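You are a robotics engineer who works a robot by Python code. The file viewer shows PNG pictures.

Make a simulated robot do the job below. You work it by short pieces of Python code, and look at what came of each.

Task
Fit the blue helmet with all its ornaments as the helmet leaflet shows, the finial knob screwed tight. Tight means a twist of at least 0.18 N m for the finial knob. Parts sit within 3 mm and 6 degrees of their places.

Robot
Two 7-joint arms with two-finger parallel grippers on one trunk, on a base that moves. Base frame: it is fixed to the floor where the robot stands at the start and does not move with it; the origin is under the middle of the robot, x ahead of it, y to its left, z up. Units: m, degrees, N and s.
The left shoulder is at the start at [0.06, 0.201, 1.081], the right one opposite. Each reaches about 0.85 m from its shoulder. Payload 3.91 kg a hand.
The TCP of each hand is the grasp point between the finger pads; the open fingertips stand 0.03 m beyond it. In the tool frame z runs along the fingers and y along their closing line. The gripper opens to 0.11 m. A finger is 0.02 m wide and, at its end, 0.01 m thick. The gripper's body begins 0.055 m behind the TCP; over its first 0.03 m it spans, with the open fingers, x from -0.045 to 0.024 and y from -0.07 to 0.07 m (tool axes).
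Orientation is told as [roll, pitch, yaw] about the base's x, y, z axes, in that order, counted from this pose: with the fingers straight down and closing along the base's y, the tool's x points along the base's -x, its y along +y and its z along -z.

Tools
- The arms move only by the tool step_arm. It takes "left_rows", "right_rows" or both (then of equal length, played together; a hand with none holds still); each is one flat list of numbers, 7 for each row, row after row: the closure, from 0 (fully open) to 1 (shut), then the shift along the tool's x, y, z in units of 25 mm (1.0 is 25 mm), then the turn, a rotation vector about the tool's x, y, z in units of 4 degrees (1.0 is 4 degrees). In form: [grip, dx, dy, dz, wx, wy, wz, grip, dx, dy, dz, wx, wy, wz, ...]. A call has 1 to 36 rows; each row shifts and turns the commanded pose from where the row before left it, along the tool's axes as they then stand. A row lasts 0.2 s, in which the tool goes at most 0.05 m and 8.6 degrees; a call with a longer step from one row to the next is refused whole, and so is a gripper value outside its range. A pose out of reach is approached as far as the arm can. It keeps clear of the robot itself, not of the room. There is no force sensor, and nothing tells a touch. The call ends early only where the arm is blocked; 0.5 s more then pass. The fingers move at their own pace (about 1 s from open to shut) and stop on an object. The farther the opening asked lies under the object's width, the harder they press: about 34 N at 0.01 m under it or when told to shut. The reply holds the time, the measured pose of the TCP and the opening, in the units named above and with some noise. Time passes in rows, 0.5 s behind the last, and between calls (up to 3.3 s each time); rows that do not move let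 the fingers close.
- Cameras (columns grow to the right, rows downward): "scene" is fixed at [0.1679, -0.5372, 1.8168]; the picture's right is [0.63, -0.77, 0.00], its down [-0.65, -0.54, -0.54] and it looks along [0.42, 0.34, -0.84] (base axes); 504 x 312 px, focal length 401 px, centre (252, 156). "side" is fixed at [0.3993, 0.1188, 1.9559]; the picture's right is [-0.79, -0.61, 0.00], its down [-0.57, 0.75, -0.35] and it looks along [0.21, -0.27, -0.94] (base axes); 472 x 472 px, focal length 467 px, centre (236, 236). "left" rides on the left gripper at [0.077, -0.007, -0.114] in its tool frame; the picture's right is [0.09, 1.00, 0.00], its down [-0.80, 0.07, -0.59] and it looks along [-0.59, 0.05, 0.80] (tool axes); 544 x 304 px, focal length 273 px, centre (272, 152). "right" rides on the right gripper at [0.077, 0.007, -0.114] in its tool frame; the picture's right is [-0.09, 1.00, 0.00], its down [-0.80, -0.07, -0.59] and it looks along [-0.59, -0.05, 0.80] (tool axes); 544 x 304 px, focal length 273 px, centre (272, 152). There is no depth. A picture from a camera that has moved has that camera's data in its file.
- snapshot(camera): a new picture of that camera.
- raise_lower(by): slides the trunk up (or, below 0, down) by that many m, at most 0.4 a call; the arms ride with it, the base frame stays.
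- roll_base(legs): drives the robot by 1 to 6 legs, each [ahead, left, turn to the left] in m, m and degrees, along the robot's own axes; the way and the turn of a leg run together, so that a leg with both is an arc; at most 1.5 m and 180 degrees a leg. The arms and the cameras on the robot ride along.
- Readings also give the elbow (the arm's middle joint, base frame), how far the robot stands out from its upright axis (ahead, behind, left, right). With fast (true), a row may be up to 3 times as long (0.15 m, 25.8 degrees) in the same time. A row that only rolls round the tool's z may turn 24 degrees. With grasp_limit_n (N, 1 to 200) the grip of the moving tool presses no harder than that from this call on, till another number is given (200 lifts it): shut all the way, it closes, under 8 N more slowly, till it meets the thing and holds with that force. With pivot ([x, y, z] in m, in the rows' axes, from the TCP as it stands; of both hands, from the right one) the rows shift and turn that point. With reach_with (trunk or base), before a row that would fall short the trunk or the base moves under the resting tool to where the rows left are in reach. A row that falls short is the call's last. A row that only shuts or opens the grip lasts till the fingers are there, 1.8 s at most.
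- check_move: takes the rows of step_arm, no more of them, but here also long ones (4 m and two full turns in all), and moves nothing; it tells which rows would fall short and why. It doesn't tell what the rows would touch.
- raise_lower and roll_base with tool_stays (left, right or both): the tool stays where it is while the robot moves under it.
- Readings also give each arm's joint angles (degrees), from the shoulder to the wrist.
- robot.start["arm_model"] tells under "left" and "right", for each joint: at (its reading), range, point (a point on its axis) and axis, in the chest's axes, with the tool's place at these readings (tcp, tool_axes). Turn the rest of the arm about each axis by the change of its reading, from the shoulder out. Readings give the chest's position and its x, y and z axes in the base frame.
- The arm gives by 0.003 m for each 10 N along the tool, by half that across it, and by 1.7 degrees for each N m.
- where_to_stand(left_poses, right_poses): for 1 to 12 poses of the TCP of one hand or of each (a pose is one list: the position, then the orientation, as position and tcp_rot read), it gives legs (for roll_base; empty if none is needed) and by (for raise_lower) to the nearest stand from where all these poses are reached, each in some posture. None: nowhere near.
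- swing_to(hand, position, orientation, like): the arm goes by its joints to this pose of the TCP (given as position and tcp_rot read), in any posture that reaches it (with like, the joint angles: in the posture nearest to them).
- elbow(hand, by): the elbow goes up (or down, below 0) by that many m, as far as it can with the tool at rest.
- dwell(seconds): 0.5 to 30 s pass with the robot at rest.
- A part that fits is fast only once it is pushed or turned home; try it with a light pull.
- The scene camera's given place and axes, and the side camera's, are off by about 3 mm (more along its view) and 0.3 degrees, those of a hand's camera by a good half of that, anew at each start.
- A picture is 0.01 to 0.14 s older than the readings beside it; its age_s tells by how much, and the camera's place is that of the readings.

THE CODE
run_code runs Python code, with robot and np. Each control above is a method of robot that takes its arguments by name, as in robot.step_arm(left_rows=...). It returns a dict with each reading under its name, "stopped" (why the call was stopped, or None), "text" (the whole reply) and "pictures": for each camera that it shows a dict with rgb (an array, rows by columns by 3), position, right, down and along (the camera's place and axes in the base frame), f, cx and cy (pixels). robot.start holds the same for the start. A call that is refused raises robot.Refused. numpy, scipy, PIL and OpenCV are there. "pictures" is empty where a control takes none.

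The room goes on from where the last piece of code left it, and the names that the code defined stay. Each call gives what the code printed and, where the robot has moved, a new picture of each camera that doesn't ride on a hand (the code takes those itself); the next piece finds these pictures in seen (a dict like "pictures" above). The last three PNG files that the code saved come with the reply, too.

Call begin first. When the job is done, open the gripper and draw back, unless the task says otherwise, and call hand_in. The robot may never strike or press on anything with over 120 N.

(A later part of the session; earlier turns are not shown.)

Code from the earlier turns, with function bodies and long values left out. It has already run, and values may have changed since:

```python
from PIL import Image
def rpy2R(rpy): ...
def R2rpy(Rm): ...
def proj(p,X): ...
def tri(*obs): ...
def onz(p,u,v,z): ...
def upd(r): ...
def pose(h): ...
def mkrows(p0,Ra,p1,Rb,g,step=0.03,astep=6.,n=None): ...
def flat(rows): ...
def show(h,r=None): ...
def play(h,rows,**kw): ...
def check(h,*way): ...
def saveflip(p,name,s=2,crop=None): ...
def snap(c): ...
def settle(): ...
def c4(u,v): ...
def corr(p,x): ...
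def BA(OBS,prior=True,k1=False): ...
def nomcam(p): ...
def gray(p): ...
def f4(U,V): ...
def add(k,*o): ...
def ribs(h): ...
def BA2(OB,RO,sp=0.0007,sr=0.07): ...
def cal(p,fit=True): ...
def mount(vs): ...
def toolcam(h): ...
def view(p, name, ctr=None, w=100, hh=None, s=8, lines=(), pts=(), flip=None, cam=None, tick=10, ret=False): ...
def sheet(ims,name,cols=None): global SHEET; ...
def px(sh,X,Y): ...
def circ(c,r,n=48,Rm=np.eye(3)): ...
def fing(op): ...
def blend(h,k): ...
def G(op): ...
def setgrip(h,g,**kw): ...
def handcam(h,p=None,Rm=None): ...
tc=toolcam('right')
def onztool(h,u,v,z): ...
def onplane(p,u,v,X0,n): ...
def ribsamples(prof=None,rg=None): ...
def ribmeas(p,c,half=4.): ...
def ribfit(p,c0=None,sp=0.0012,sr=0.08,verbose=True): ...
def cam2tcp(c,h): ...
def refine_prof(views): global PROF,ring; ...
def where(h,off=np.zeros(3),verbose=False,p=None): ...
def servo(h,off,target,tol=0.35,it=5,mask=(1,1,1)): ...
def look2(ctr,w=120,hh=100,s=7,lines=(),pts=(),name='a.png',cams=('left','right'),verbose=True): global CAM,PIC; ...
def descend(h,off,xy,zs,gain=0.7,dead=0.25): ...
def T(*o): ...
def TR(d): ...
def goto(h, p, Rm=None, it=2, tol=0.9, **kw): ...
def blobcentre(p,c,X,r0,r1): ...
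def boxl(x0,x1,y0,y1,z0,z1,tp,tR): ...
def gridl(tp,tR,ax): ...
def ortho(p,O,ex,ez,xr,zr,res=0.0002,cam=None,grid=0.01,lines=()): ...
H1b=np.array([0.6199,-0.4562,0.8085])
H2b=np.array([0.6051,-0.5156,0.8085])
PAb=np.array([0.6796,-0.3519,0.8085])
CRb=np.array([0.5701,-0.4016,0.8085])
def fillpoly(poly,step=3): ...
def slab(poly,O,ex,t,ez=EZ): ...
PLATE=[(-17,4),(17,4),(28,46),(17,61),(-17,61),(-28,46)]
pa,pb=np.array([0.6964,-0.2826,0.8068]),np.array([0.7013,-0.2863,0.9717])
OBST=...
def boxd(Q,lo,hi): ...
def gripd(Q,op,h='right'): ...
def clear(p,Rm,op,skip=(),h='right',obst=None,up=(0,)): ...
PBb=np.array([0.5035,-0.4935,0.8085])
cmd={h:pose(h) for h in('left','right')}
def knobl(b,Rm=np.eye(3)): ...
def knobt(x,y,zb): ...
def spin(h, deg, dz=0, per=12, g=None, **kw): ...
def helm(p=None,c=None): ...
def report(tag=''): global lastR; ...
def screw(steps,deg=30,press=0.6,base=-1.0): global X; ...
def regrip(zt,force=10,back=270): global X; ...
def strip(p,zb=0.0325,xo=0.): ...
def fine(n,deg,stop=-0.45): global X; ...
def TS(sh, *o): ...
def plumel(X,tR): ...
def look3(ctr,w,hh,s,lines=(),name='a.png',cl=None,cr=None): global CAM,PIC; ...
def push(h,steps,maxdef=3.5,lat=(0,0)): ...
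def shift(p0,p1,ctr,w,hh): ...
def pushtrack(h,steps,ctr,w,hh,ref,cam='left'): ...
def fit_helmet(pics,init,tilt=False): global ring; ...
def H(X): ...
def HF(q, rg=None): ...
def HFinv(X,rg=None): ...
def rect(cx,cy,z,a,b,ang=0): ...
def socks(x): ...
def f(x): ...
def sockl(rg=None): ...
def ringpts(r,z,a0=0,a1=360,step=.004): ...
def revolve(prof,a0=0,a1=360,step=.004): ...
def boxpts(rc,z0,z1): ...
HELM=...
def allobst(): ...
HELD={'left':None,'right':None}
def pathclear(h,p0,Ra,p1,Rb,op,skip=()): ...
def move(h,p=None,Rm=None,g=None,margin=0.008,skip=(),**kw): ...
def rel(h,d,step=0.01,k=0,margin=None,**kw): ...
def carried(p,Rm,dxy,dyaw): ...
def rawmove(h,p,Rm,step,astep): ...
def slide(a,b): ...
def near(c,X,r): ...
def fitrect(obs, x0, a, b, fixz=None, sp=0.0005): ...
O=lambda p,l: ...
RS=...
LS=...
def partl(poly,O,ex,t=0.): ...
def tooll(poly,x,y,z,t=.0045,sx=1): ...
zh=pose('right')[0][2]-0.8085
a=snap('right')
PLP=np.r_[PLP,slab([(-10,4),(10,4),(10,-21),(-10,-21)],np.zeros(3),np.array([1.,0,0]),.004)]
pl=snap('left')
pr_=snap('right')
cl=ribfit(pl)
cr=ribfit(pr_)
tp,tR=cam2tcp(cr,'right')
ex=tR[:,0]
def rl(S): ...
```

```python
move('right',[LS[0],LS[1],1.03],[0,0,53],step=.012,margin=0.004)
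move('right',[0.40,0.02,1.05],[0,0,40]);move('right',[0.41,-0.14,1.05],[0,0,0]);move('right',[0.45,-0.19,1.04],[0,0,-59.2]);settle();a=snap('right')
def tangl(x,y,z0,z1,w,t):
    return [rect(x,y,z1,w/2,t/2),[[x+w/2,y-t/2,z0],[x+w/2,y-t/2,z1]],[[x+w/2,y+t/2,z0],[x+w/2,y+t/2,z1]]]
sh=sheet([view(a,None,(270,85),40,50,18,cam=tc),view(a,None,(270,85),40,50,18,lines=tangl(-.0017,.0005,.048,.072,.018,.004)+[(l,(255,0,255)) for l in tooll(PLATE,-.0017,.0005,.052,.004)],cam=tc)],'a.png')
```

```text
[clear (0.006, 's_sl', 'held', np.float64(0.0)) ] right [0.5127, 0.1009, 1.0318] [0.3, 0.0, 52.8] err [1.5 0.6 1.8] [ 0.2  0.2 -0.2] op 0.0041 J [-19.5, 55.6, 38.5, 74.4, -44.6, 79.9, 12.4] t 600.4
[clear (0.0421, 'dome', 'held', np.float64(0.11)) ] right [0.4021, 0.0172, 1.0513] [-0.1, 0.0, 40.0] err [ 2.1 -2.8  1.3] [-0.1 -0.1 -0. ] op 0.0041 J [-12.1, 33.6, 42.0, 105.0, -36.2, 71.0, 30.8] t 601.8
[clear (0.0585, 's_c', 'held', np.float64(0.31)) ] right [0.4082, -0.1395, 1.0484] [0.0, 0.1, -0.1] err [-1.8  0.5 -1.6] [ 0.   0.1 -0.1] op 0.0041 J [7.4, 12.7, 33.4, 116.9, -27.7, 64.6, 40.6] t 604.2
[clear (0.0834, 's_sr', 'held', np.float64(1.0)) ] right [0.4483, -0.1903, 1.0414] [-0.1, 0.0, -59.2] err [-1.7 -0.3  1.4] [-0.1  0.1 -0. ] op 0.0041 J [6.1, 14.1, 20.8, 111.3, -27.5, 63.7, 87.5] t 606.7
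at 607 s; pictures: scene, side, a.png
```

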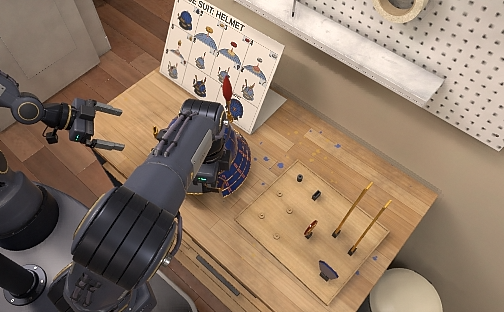

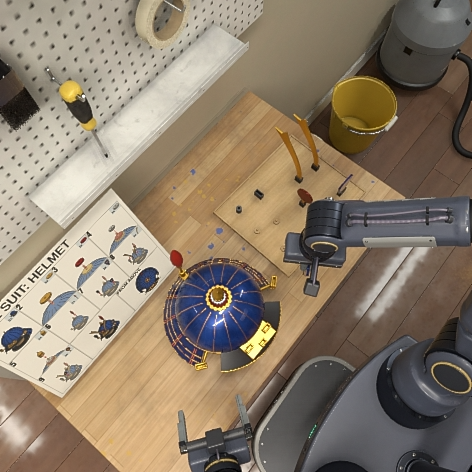

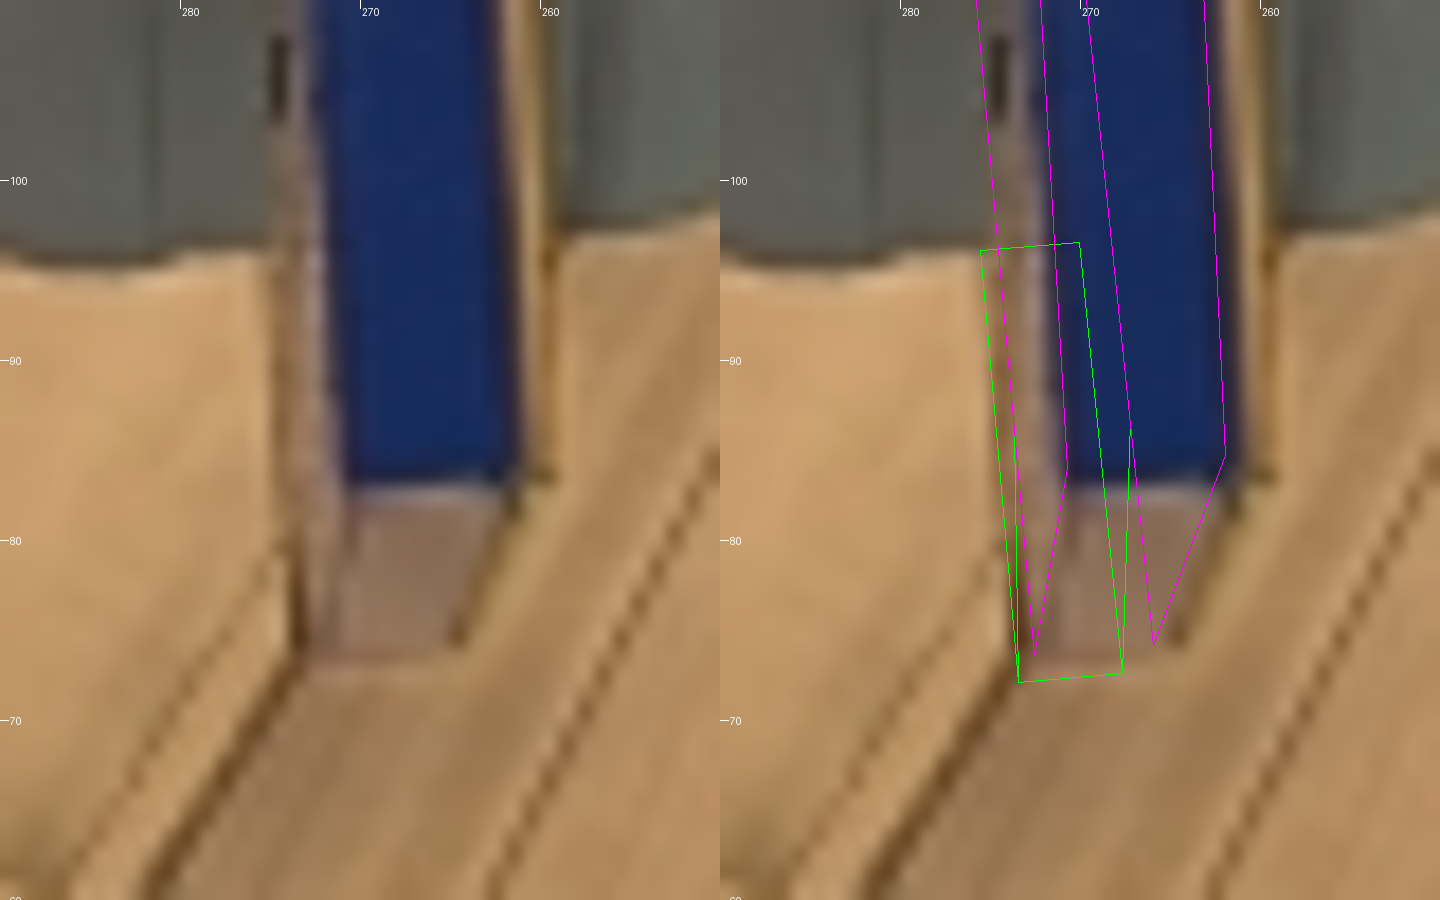

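```python
tg=np.array([-.0019,.0003,.072]);Rp=rpy2R([0,0,np.degrees(RS[3])-90])
move('right',RS[:3]+[0,0,.03]-Rp@tg,Rp);move('right',RS[:3]+[0,0,.004]-Rp@tg,Rp,step=.008,margin=.003);settle()
def socklook(S,tg,w,t,slot,name='a.png',h='right',ww=40,hh=50,s=17,dv=0):
    global pr_,cr,Xs
    pr_=snap(h);cr=ribfit(pr_);tp,tR=cam2tcp(cr,h);Xs=tp+tR@tg
    print('tip-socket in tool axes',(tR.T@(Xs-S[:3])*1e3).round(2),'rpy',R2rpy(tR).round(2))
    L=[rect(S[0],S[1],S[2],S[4],S[5],S[3]),(rect(S[0],S[1],S[2],slot[1]/2,slot[0]/2,S[3]),(0,255,255)),(tp+rect(tg[0],tg[1],tg[2],w/2,t/2)@tR.T,(255,0,255))]
    u=proj(cr,S[:3])+[0,dv]
    return sheet([view(pr_,None,u,ww,hh,s,cam=cr),view(pr_,None,u,ww,hh,s,lines=L,cam=cr)],name)
sh=socklook(RS,tg,.018,.004,(.020,.0055))
```

```text
[clear (0.0279, 's_sr', 'held', np.float64(1.0)) ] right [0.4937, -0.1491, 1.003] [0.2, 0.0, -59.1] err [-0.6  0.5  0.1] [ 0.1 -0.2  0.1] op 0.0041 J [2.7, 27.2, 21.6, 104.8, -33.6, 60.5, 95.8] t 608.3
Traceback (most recent call last):
  File "code104", line 3, in <module>
    move('right',RS[:3]+[0,0,.03]-Rp@tg,Rp);move('right',RS[:3]+[0,0,.004]-Rp@tg,Rp,step=.008,margin=.003);settle()
                                            ~~~~^^^^^^^^^^^^^^^^^^^^^^^^^^^^^^^^^^^^^^^^^^^^^^^^^^^^^^^^^^
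  File "code90", line 44, in move
    if b[0]<margin: raise RuntimeError('too close: %s'%(b,))
                    ^^^^^^^^^^^^^^^^^^^^^^^^^^^^^^^^^^^^^^^^
RuntimeError: too close: (0.0023, 's_sr', 'held', np.float64(1.0))
at 608 s; pictures: scene, side
```

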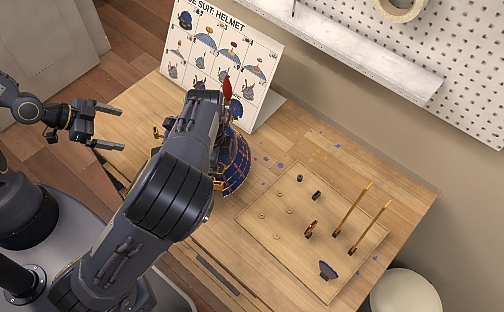

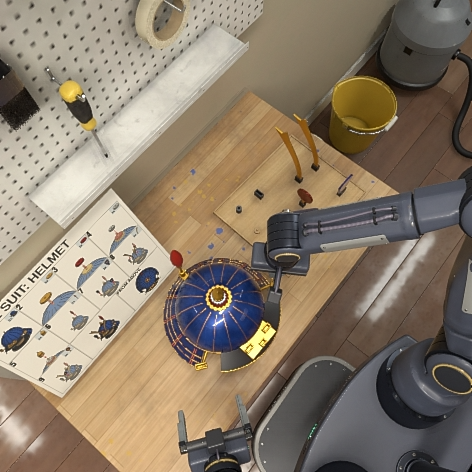

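```python
move('right',RS[:3]+[0,0,.005]-Rp@tg,Rp,step=.008,skip=('s_sr',));settle()
def socklook(S,tg,w,t,slot,name='a.png',h='right',ww=40,hh=50,s=17,dv=0):
    global pr_,cr,Xs
    pr_=snap(h);cr=ribfit(pr_);tp,tR=cam2tcp(cr,h);Xs=tp+tR@tg
    print('tip-socket in tool axes',(tR.T@(Xs-S[:3])*1e3).round(2),'rpy',R2rpy(tR).round(2))
    L=[rect(S[0],S[1],S[2],S[4],S[5],S[3]),(rect(S[0],S[1],S[2],slot[1]/2,slot[0]/2,S[3]),(0,255,255)),(tp+rect(tg[0],tg[1],tg[2],w/2,t/2)@tR.T,(255,0,255))]
    u=proj(cr,S[:3])+[0,dv]
    return sheet([view(pr_,None,u,ww,hh,s,cam=cr),view(pr_,None,u,ww,hh,s,lines=L,cam=cr)],name)
sh=socklook(RS,tg,.018,.004,(.020,.0055))
```

```text
[clear (0.0268, 'dome', 'held', np.float64(1.0)) ] right [0.4932, -0.1505, 0.9792] [0.1, 0.1, -59.1] err [-1.1 -0.9  1.3] [ 0.1 -0.   0.1] op 0.0041 J [3.0, 29.3, 20.1, 106.7, -35.4, 56.6, 96.8] t 609.4
right ribs 42 rms 0.1 shift mm [ 0.6  1.3 -1.5] rot [ 0.06 -0.01  0.  ]
tip-socket in tool axes [ 0.25 -0.52 -5.2 ] rpy [  0.31   0.08 -59.12]
at 610 s; pictures: scene, side, a.png
```

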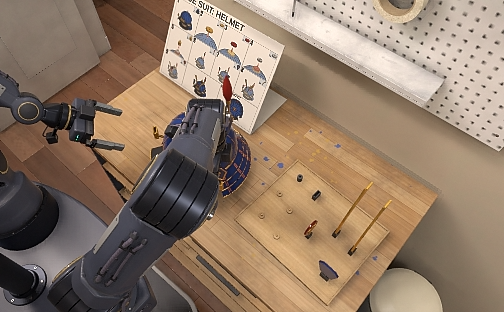

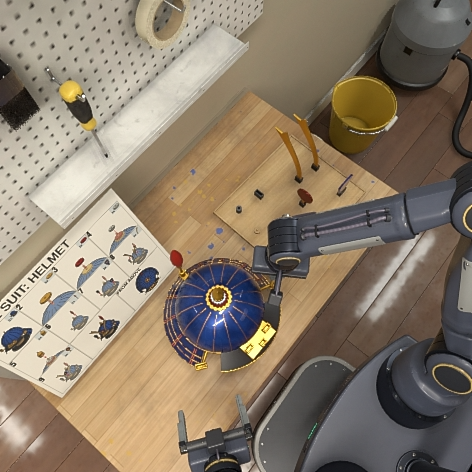

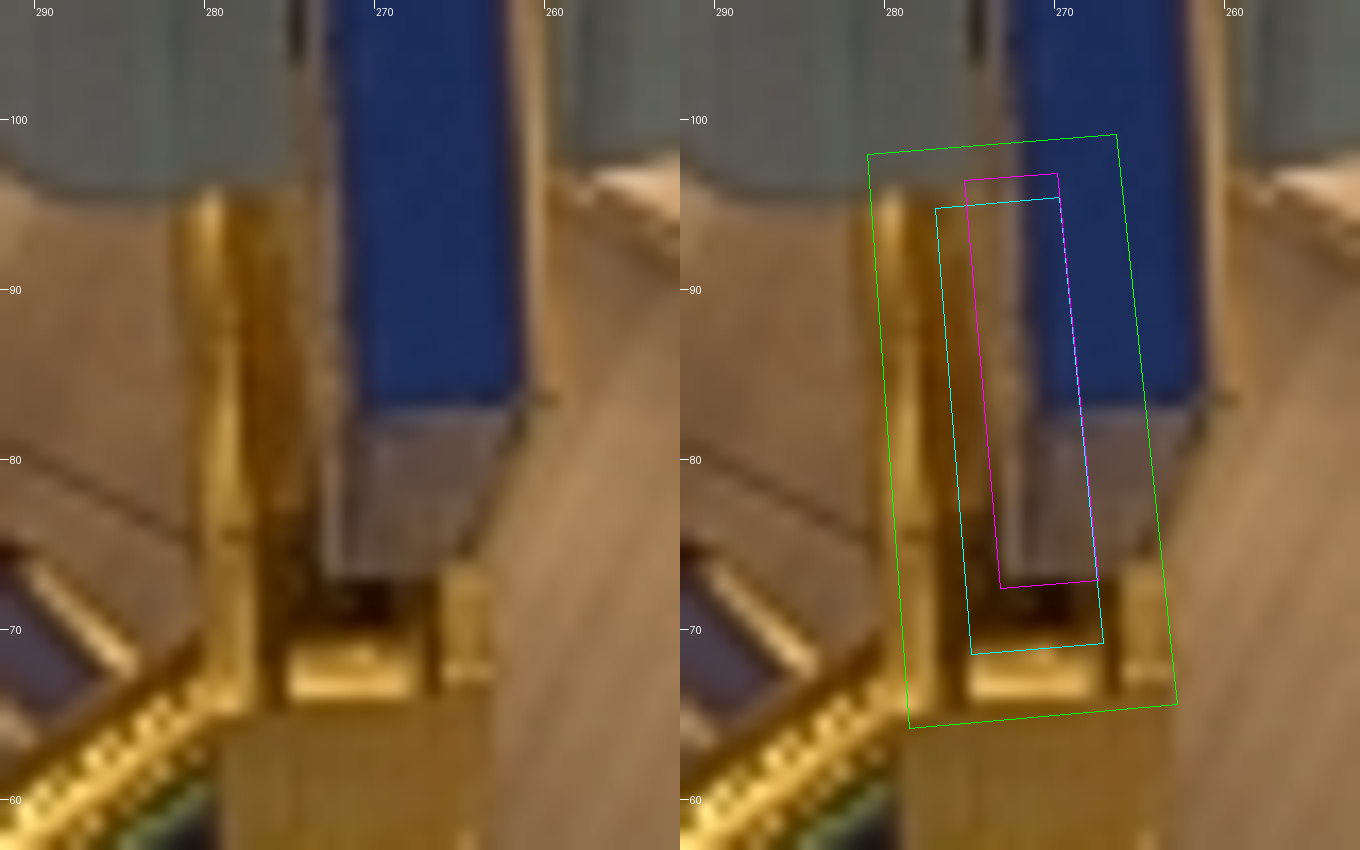

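```python
def relt(h,d,**kw): return rel(h,cmd[h][1]@np.array(d,float),**kw)
RS[:3]+=Rp@np.array([-.00045,.0004,0])
relt('right',[-0.6,0.9,3]);settle()
sh=socklook(RS,tg,.018,.004,(.020,.0055))
```

```text
right [0.4946, -0.1509, 0.9745] [0.2, 0.1, -59.1] err [-0.4 -1.  -0.9] [ 0.1 -0.1  0. ] op 0.0041 J [3.0, 29.9, 19.9, 106.4, -35.7, 56.2, 96.9] t 610.5
right ribs 36 rms 0.09 shift mm [ 0.2  0.8 -1.8] rot [ 0.04 -0.02  0.  ]
tip-socket in tool axes [-0.29  1.33 -1.57] rpy [  0.34   0.13 -59.12]
at 611 s; pictures: scene, side, a.png
```

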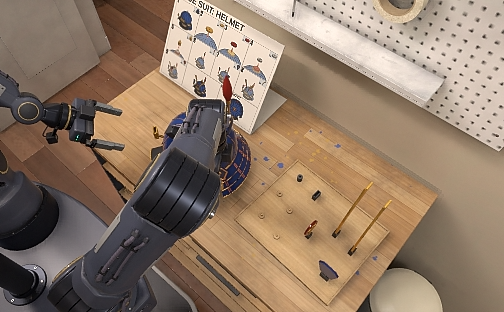

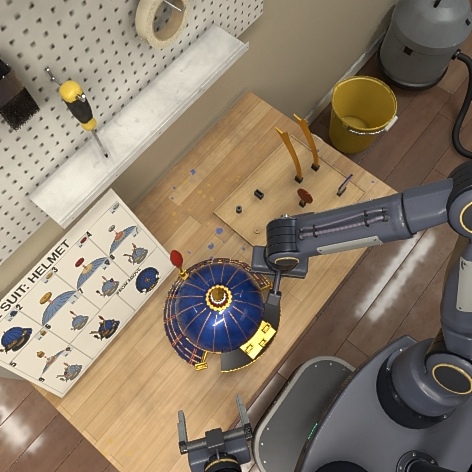

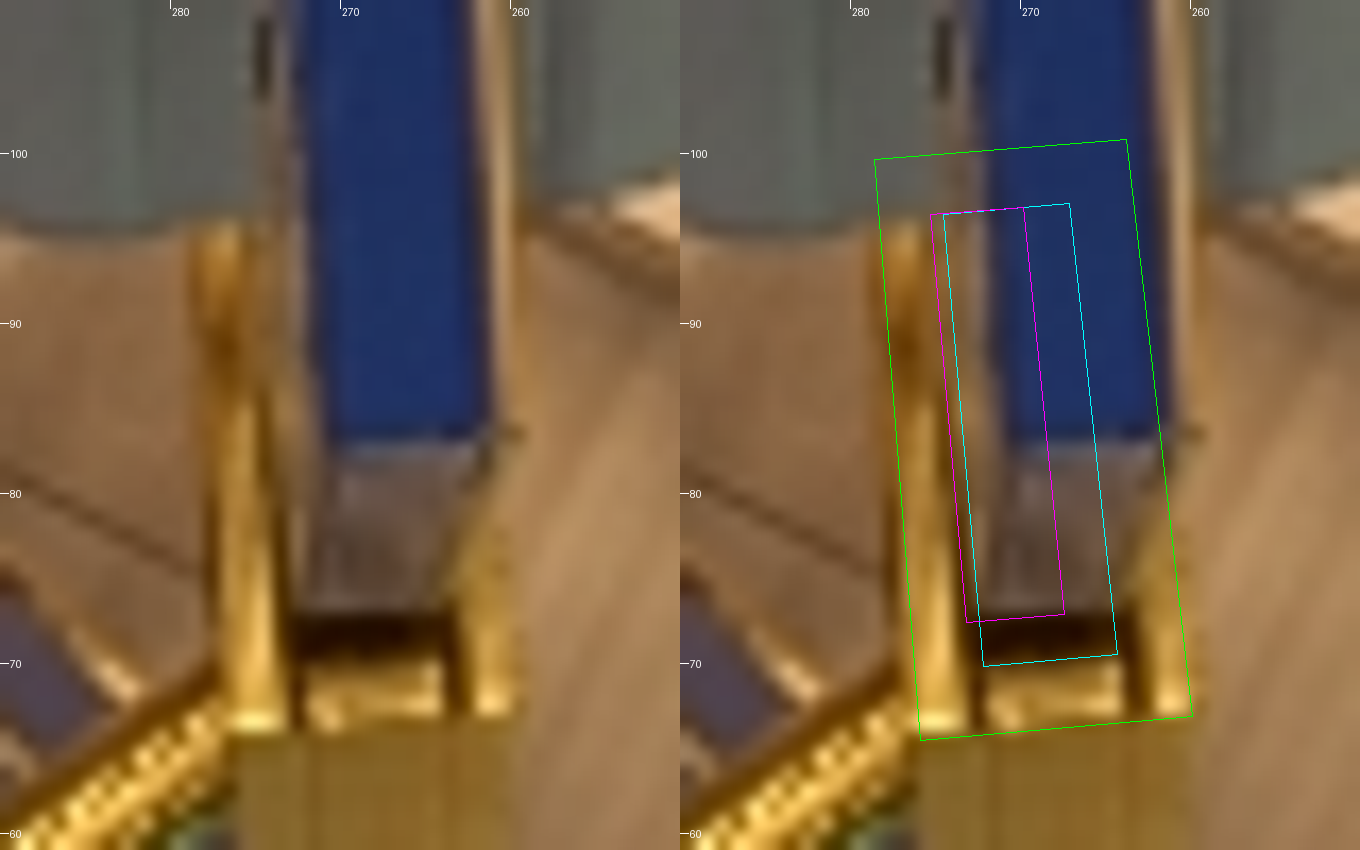

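```python
import inspect
relt('right',[0.2,-1.2,0])
print(socklook(RS,tg,.018,.004,(.020,.0055)))
show('right')
```

```text
right [0.4935, -0.1488, 0.9748] [0.2, 0.1, -59.1] err [-0.4  1.6 -0.6] [ 0.1 -0.1  0. ] op 0.0041 J [3.0, 29.6, 19.9, 106.8, -35.6, 56.1, 96.9] t 611.7
right ribs 39 rms 0.1 shift mm [ 1.2  1.4 -0.3] rot [ 0.04 -0.    0.01]
tip-socket in tool axes [ 0.44 -0.5  -2.19] rpy [  0.24   0.12 -59.13]
(680, 850, 2, [(252, 59, 40, 50, 17, True), (252, 59, 40, 50, 17, True)])
right [0.4935, -0.1488, 0.9748] [0.2, 0.1, -59.1] open 0.0041 J [3.0, 29.6, 19.9, 106.8, -35.6, 56.1, 96.9] elb [0.2864, -0.3119, 1.3546] stop None t 611.7
at 612 s; pictures: scene, side, a.png
```

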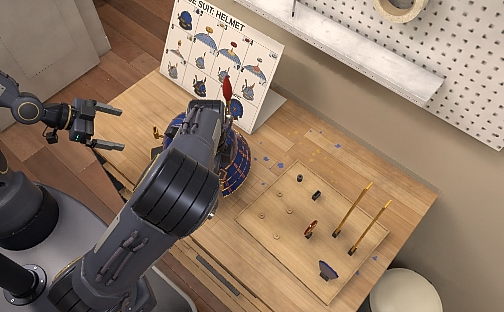

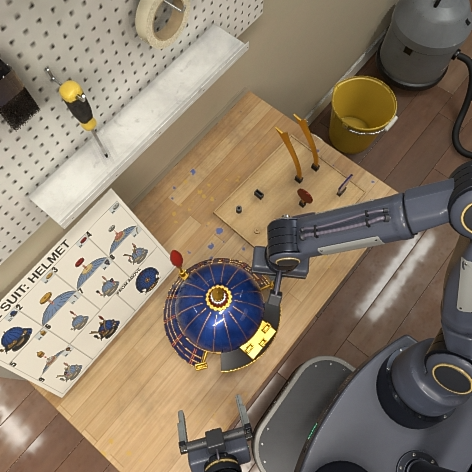

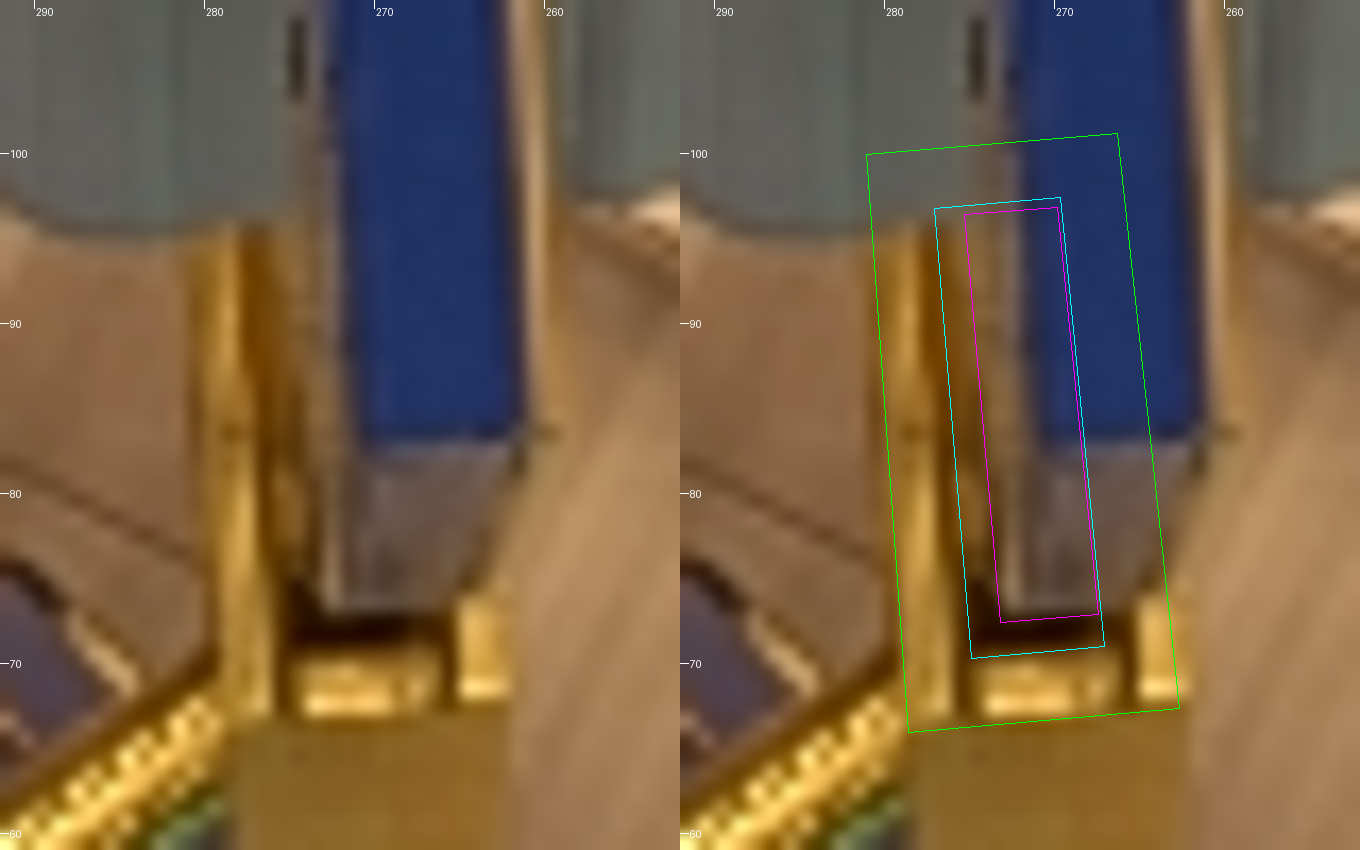

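```python
relt('right',[-0.3,0.3,2.0],step=0.003)
print(socklook(RS,tg,.018,.004,(.020,.0055),name='a.png'))
push('right',[2,2],maxdef=2.5)
print(socklook(RS,tg,.018,.004,(.020,.0055),name='b.png'))
```

```text
right [0.4944, -0.1504, 0.9733] [0.2, 0.1, -59.1] err [ 0.1  0.1 -0.1] [ 0.1 -0.1  0. ] op 0.0041 J [3.0, 30.0, 19.7, 106.7, -35.8, 55.9, 97.0] t 612.3
right ribs 34 rms 0.09 shift mm [-0.1  1.7 -0.7] rot [ 0.03 -0.    0.  ]
tip-socket in tool axes [-0.07  0.3   0.03] rpy [  0.16   0.18 -59.12]
(680, 850, 2, [(251, 60, 40, 50, 17, True), (251, 60, 40, 50, 17, True)])
  z 0.9707 cmd 0.9714 err [ 1.3  0.8 -0.7] [0.1, 0.3, -59.0] 0.0041
  z 0.9689 cmd 0.9694 err [ 0.3  0.1 -0.5] [0.1, 0.2, -59.1] 0.0041
right ribs 32 rms 0.1 shift mm [-0.3  1.  -0.8] rot [ 0.04 -0.01  0.01]
tip-socket in tool axes [0.15 0.61 4.64] rpy [  0.13   0.22 -59.06]
(680, 850, 2, [(251, 63, 40, 50, 17, True), (251, 63, 40, 50, 17, True)])
at 613 s; pictures: scene, side, a.png, b.png
```

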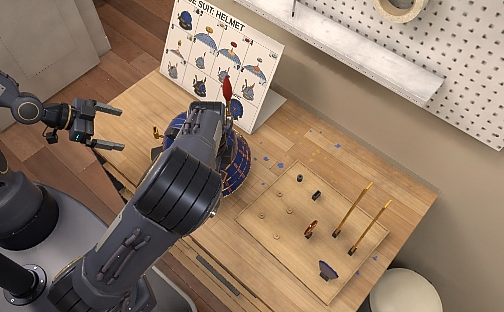

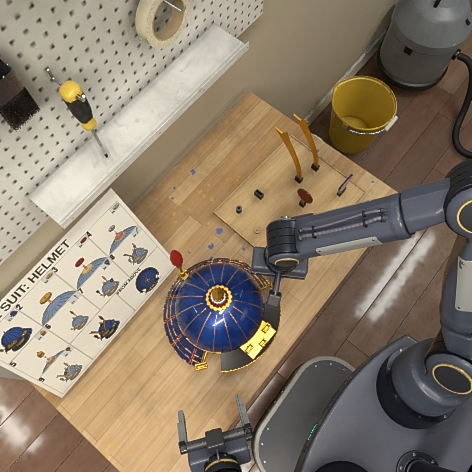

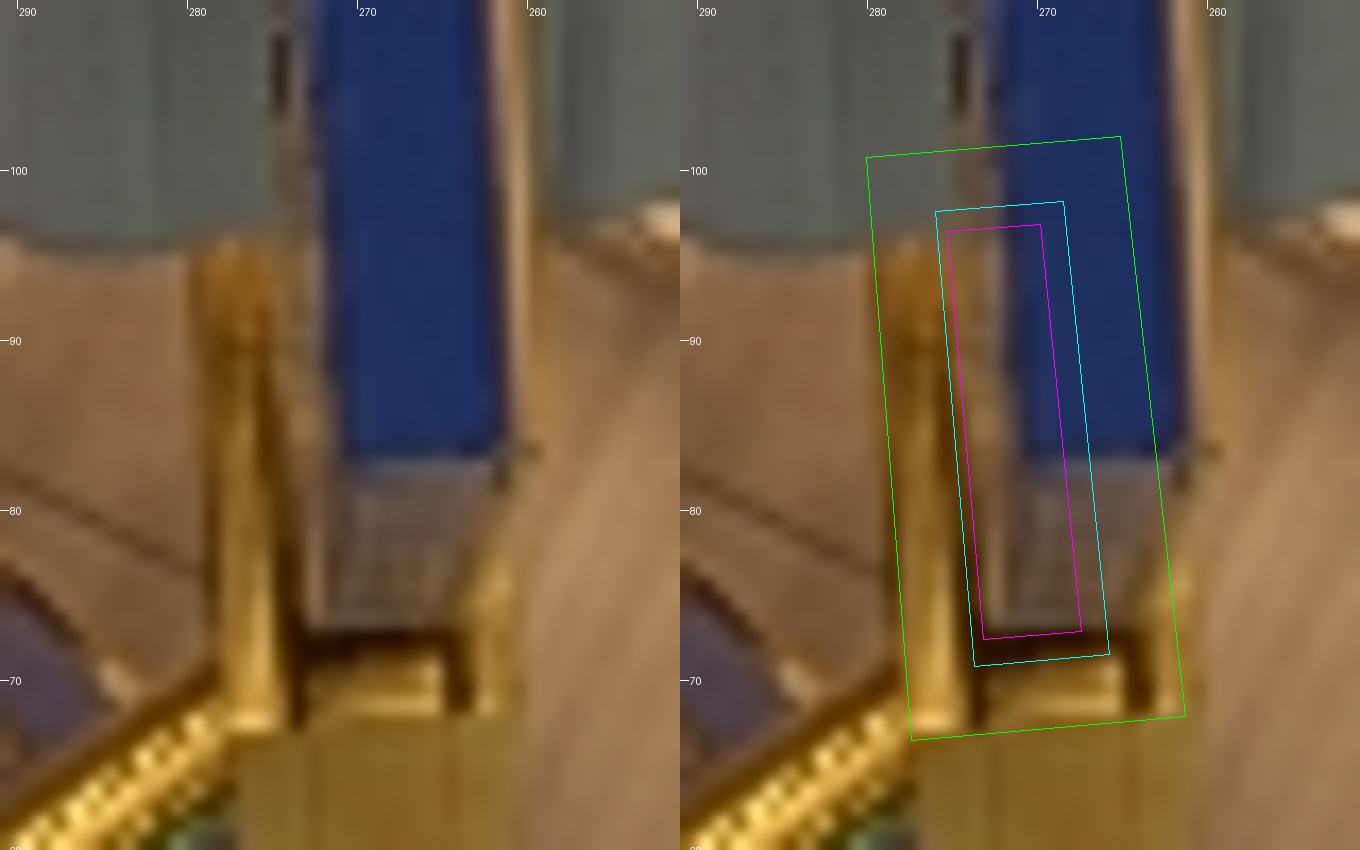

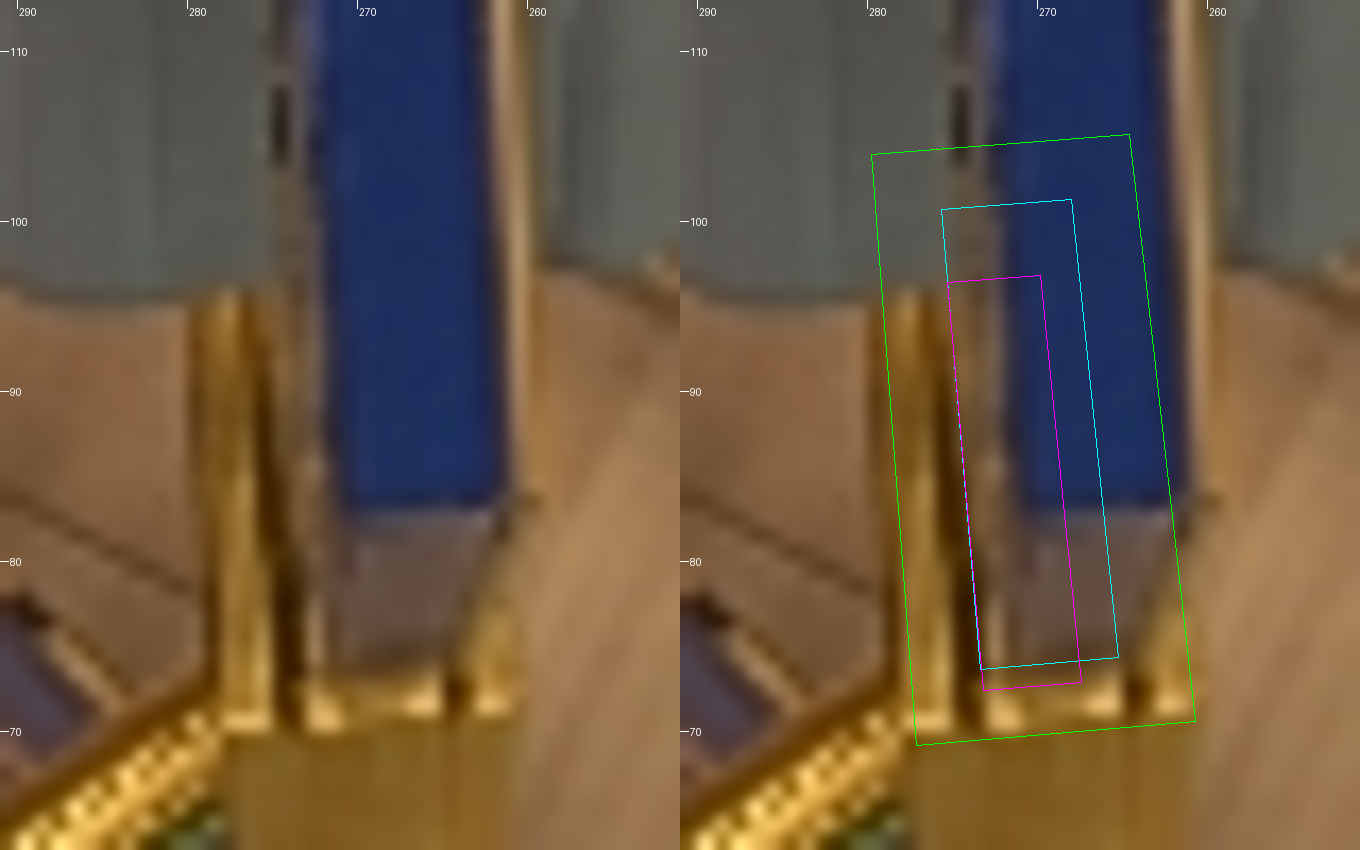

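```python
relt('right',[0,-0.4,3],step=0.003)
push('right',[3,3,3,2,2],maxdef=2.5)
print(socklook(RS,tg,.018,.004,(.020,.0055),name='a.png',ww=60,hh=70,s=11))
push('right',[1.5,1.5,1.5,1.5],maxdef=2.5)
print(socklook(RS,tg,.018,.004,(.020,.0055),name='b.png',ww=60,hh=70,s=11))
```

```text
right [0.4946, -0.1494, 0.9677] [-0.1, 0.2, -59.1] err [0.7 1.3 1.3] [0.1 0.2 0. ] op 0.0041 J [2.9, 30.9, 19.3, 106.7, -36.2, 55.2, 97.3] t 614.1
  z 0.9642 cmd 0.9634 err [0.2 0.5 0.8] [0.1, 0.2, -59.1] 0.0041
  z 0.9607 cmd 0.9604 err [1.  0.8 0.3] [0.2, 0.2, -59.1] 0.0041
  z 0.9562 cmd 0.9574 err [ 0.5 -0.1 -1.2] [0.2, 0.2, -59.1] 0.0041
  z 0.9552 cmd 0.9554 err [ 0.1  0.3 -0.2] [0.2, 0.0, -59.1] 0.0041
  z 0.952 cmd 0.9534 err [-0.1 -0.1 -1.4] [0.2, 0.0, -59.1] 0.0041
right ribs 18 rms 0.07 shift mm [ 0.5  0.9 -0.6] rot [ 0.02  0.   -0.  ]
tip-socket in tool axes [ 0.74  0.08 20.37] rpy [  0.24   0.03 -59.01]
(660, 770, 2, [(241, 64, 60, 70, 11, True), (241, 64, 60, 70, 11, True)])
  z 0.9517 cmd 0.9519 err [-0.  -0.1 -0.2] [0.2, 0.1, -58.9] 0.0041
  z 0.9517 cmd 0.9504 err [ 0.1 -0.   1.3] [0.1, 0.0, -59.1] 0.0041
  z 0.9516 cmd 0.9489 err [0.4 0.2 2.7] [-0.2, 0.0, -59.1] 0.0041
right ribs 18 rms 0.08 shift mm [ 0.7  1.8 -1.2] rot [ 0.03  0.   -0.01]
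tip-socket in tool axes [ 0.59  0.68 21.06] rpy [  0.05  -0.03 -58.98]
(660, 770, 2, [(240, 64, 60, 70, 11, True), (240, 64, 60, 70, 11, True)])
at 619 s; pictures: scene, side, a.png, b.png
```

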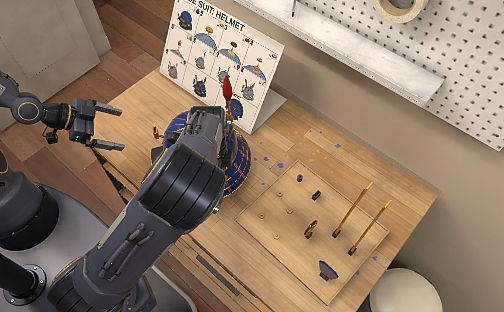

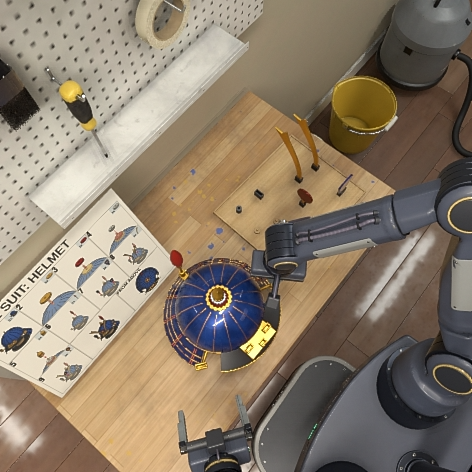

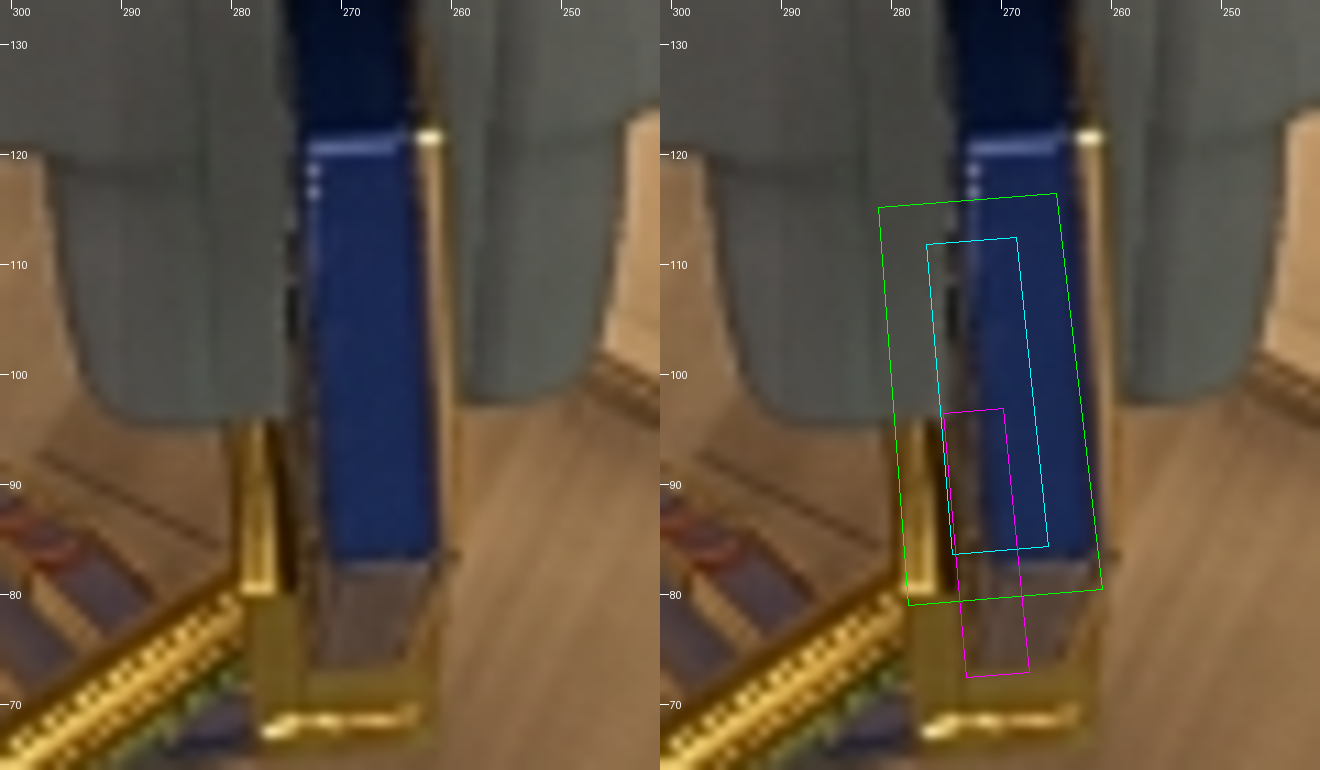

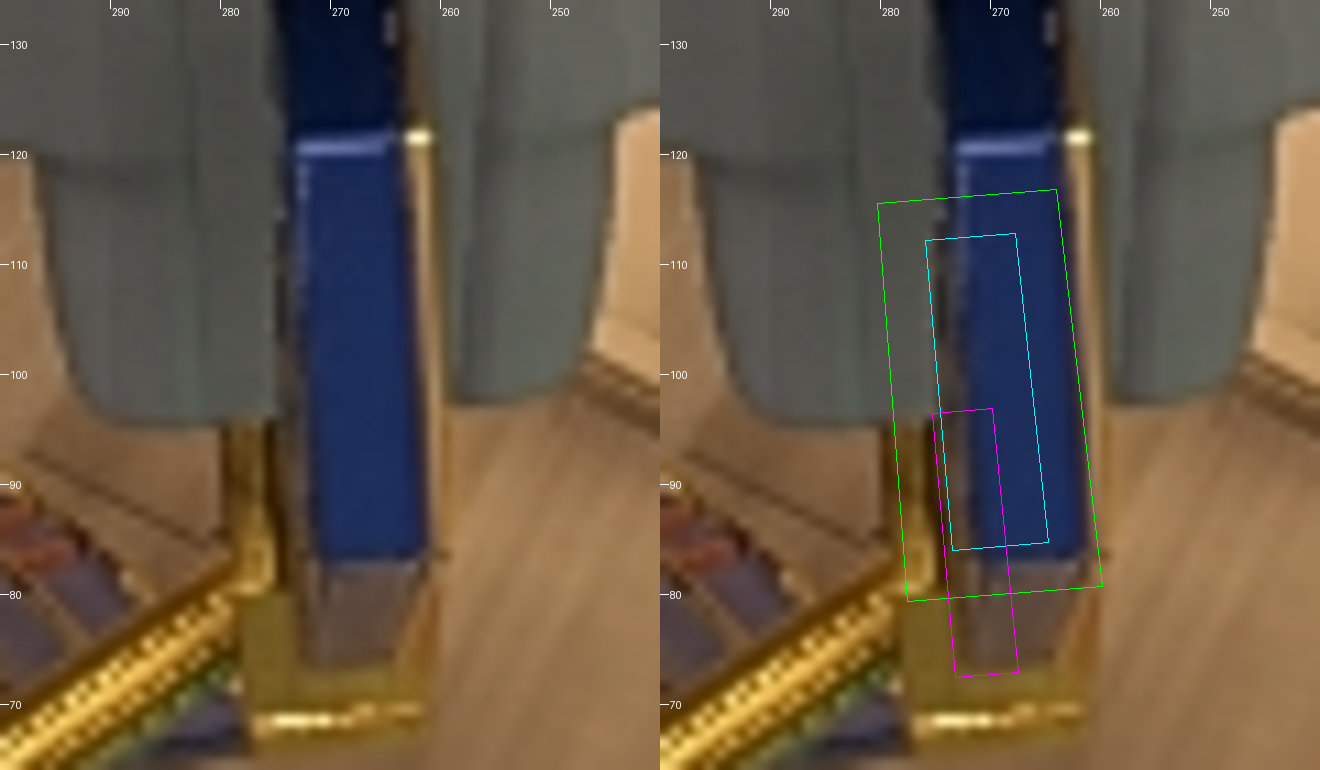

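```python
print({k:(v.min(0).round(3),v.max(0).round(3)) for k,v in HELM.items()} if isinstance(list(HELM.values())[0],np.ndarray) else HELM.keys())
pl0=snap('left');Image.fromarray(np.asarray(pl0['rgb']).astype('uint8')).rotate(180).resize((1088,608),Image.BICUBIC).save('a.png')
uL=proj(cal(pl0),LS[:3]);print(uL)
pushtrack('right',[1.2,1.2],uL,60,60,pl0)
print(socklook(RS,tg,.018,.004,(.020,.0055),name='b.png',ww=60,hh=70,s=11))
```

```text
{'dome': (array([-0.106, -0.106,  0.88 ]), array([0.106, 0.106, 0.982])), 'guard': (array([-0.053, -0.142,  0.815]), array([0.142, 0.142, 0.885])), 'visor': (array([-0.152, -0.116,  0.868]), array([-0.068,  0.116,  0.888])), 'knob': (array([-0.028, -0.028,  0.981]), array([0.028, 0.028, 1.042])), 'plume': (array([ 0.098, -0.018,  0.895]), array([0.134, 0.018, 1.08 ])), 's_hl': (array([-0.117,  0.019,  0.901]), array([-0.106,  0.039,  0.921])), 's_hr': (array([-0.117, -0.039,  0.901]), array([-0.106, -0.019,  0.921])), 's_c': (array([-0.131, -0.008,  0.9  ]), array([-0.121,  0.008,  0.92 ])), 's_sl': (array([-0.067,  0.112,  0.882]), array([-0.044,  0.139,  0.902])), 's_sr': (array([-0.067, -0.139,  0.882]), array([-0.044, -0.112,  0.902])), 'base': (array([-0.087, -0.087,  0.78 ]), array([0.087, 0.087, 0.88 ]))}
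[272.1552  98.8278]
  step 1.2 z 0.9528 err [1.2 1.6 5.1] op 0.0041 img [0. 0. 1.]
  step 1.2 z 0.9528 err [1.  1.6 6.3] op 0.0041 img [0.   0.17 0.99]
right ribs 19 rms 0.1 shift mm [ 0.9  1.9 -1.2] rot [ 0.03 -0.   -0.01]
tip-socket in tool axes [ 0.49  0.93 21.17] rpy [  0.08   0.03 -58.96]
(660, 770, 2, [(240, 64, 60, 70, 11, True), (240, 64, 60, 70, 11, True)])
at 619 s; pictures: scene, side, a.png, b.png
```

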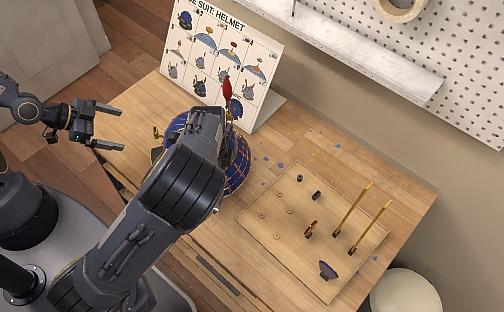

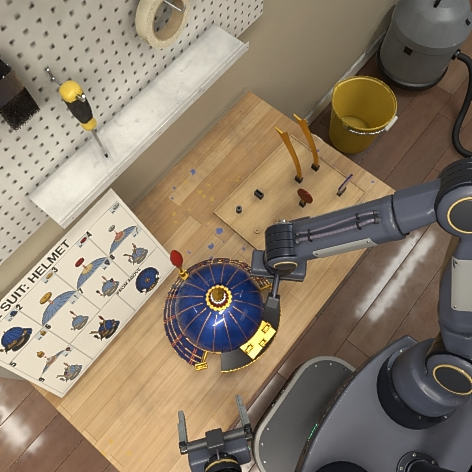

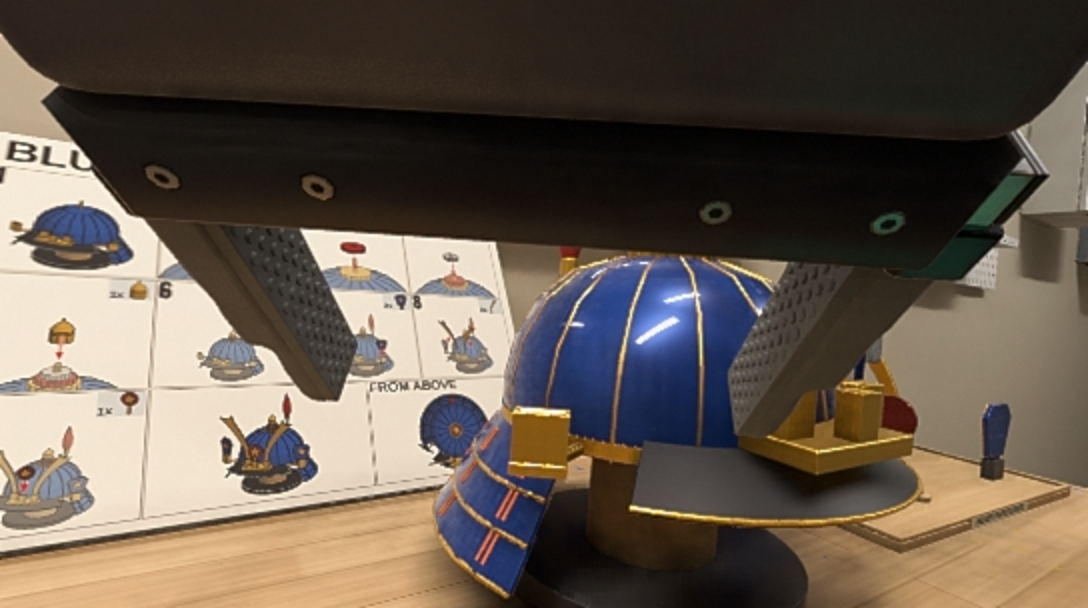

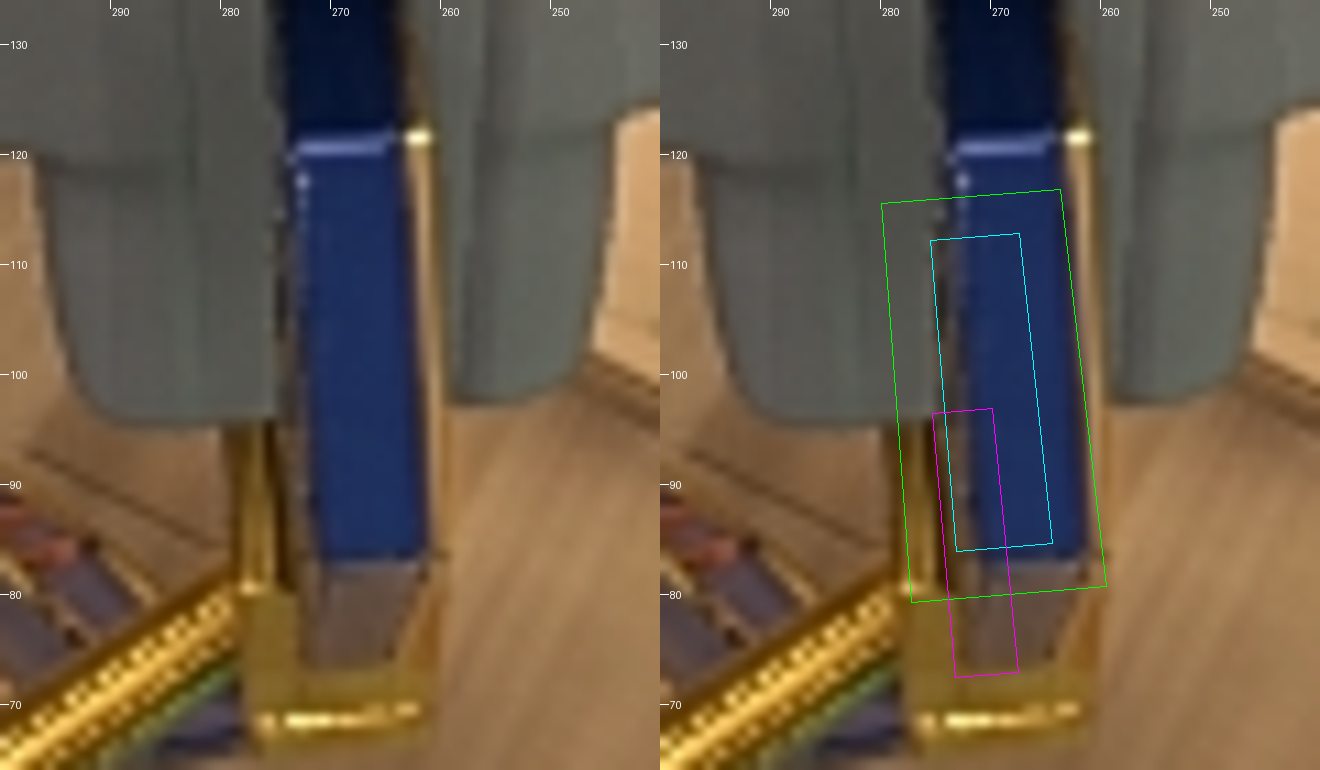

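```python
rel('right',[0,0,5.0],step=0.003)
X,tR,c,p=where('right',tg);print((X-RS[:3])*1e3)
for d in (1.5,1.5):
    rel('right',[0,0,d],step=0.002)
    X,tR,c,p=where('right',tg);print((X-RS[:3])*1e3)
print(socklook(RS,tg,.018,.004,(.020,.0055),name='b.png',ww=60,hh=70,s=11))
```

```text
right [0.4947, -0.1494, 0.9529] [0.2, 0.1, -59.0] err [0.8 1.3 1.4] [ 0.1 -0.1  0.1] op 0.0041 J [2.7, 32.2, 18.2, 107.8, -37.4, 52.6, 98.2] t 619.9
[ -0.0857   0.905  -20.8695]
right [0.4948, -0.1495, 0.9531] [0.1, 0.1, -59.1] err [0.9 1.2 0.1] [ 0.1 -0.   0. ] op 0.0041 J [2.7, 32.1, 18.1, 107.7, -37.4, 52.7, 98.2] t 620.4
[  0.1509   0.9294 -20.9874]
right [0.4936, -0.1499, 0.9543] [0.2, 0.0, -59.1] err [-0.3  0.8 -0.2] [ 0.1 -0.2  0. ] op 0.0041 J [2.6, 31.9, 18.1, 107.8, -37.4, 52.8, 98.2] t 621.1
[ -0.1681   0.9312 -20.0074]
right ribs 20 rms 0.07 shift mm [ 0.4  2.2 -1.3] rot [ 0.03  0.   -0.  ]
tip-socket in tool axes [ 0.86  0.17 19.99] rpy [  0.28   0.12 -59.08]
(660, 770, 2, [(241, 63, 60, 70, 11, True), (241, 63, 60, 70, 11, True)])
at 621 s; pictures: scene, side, b.png
```

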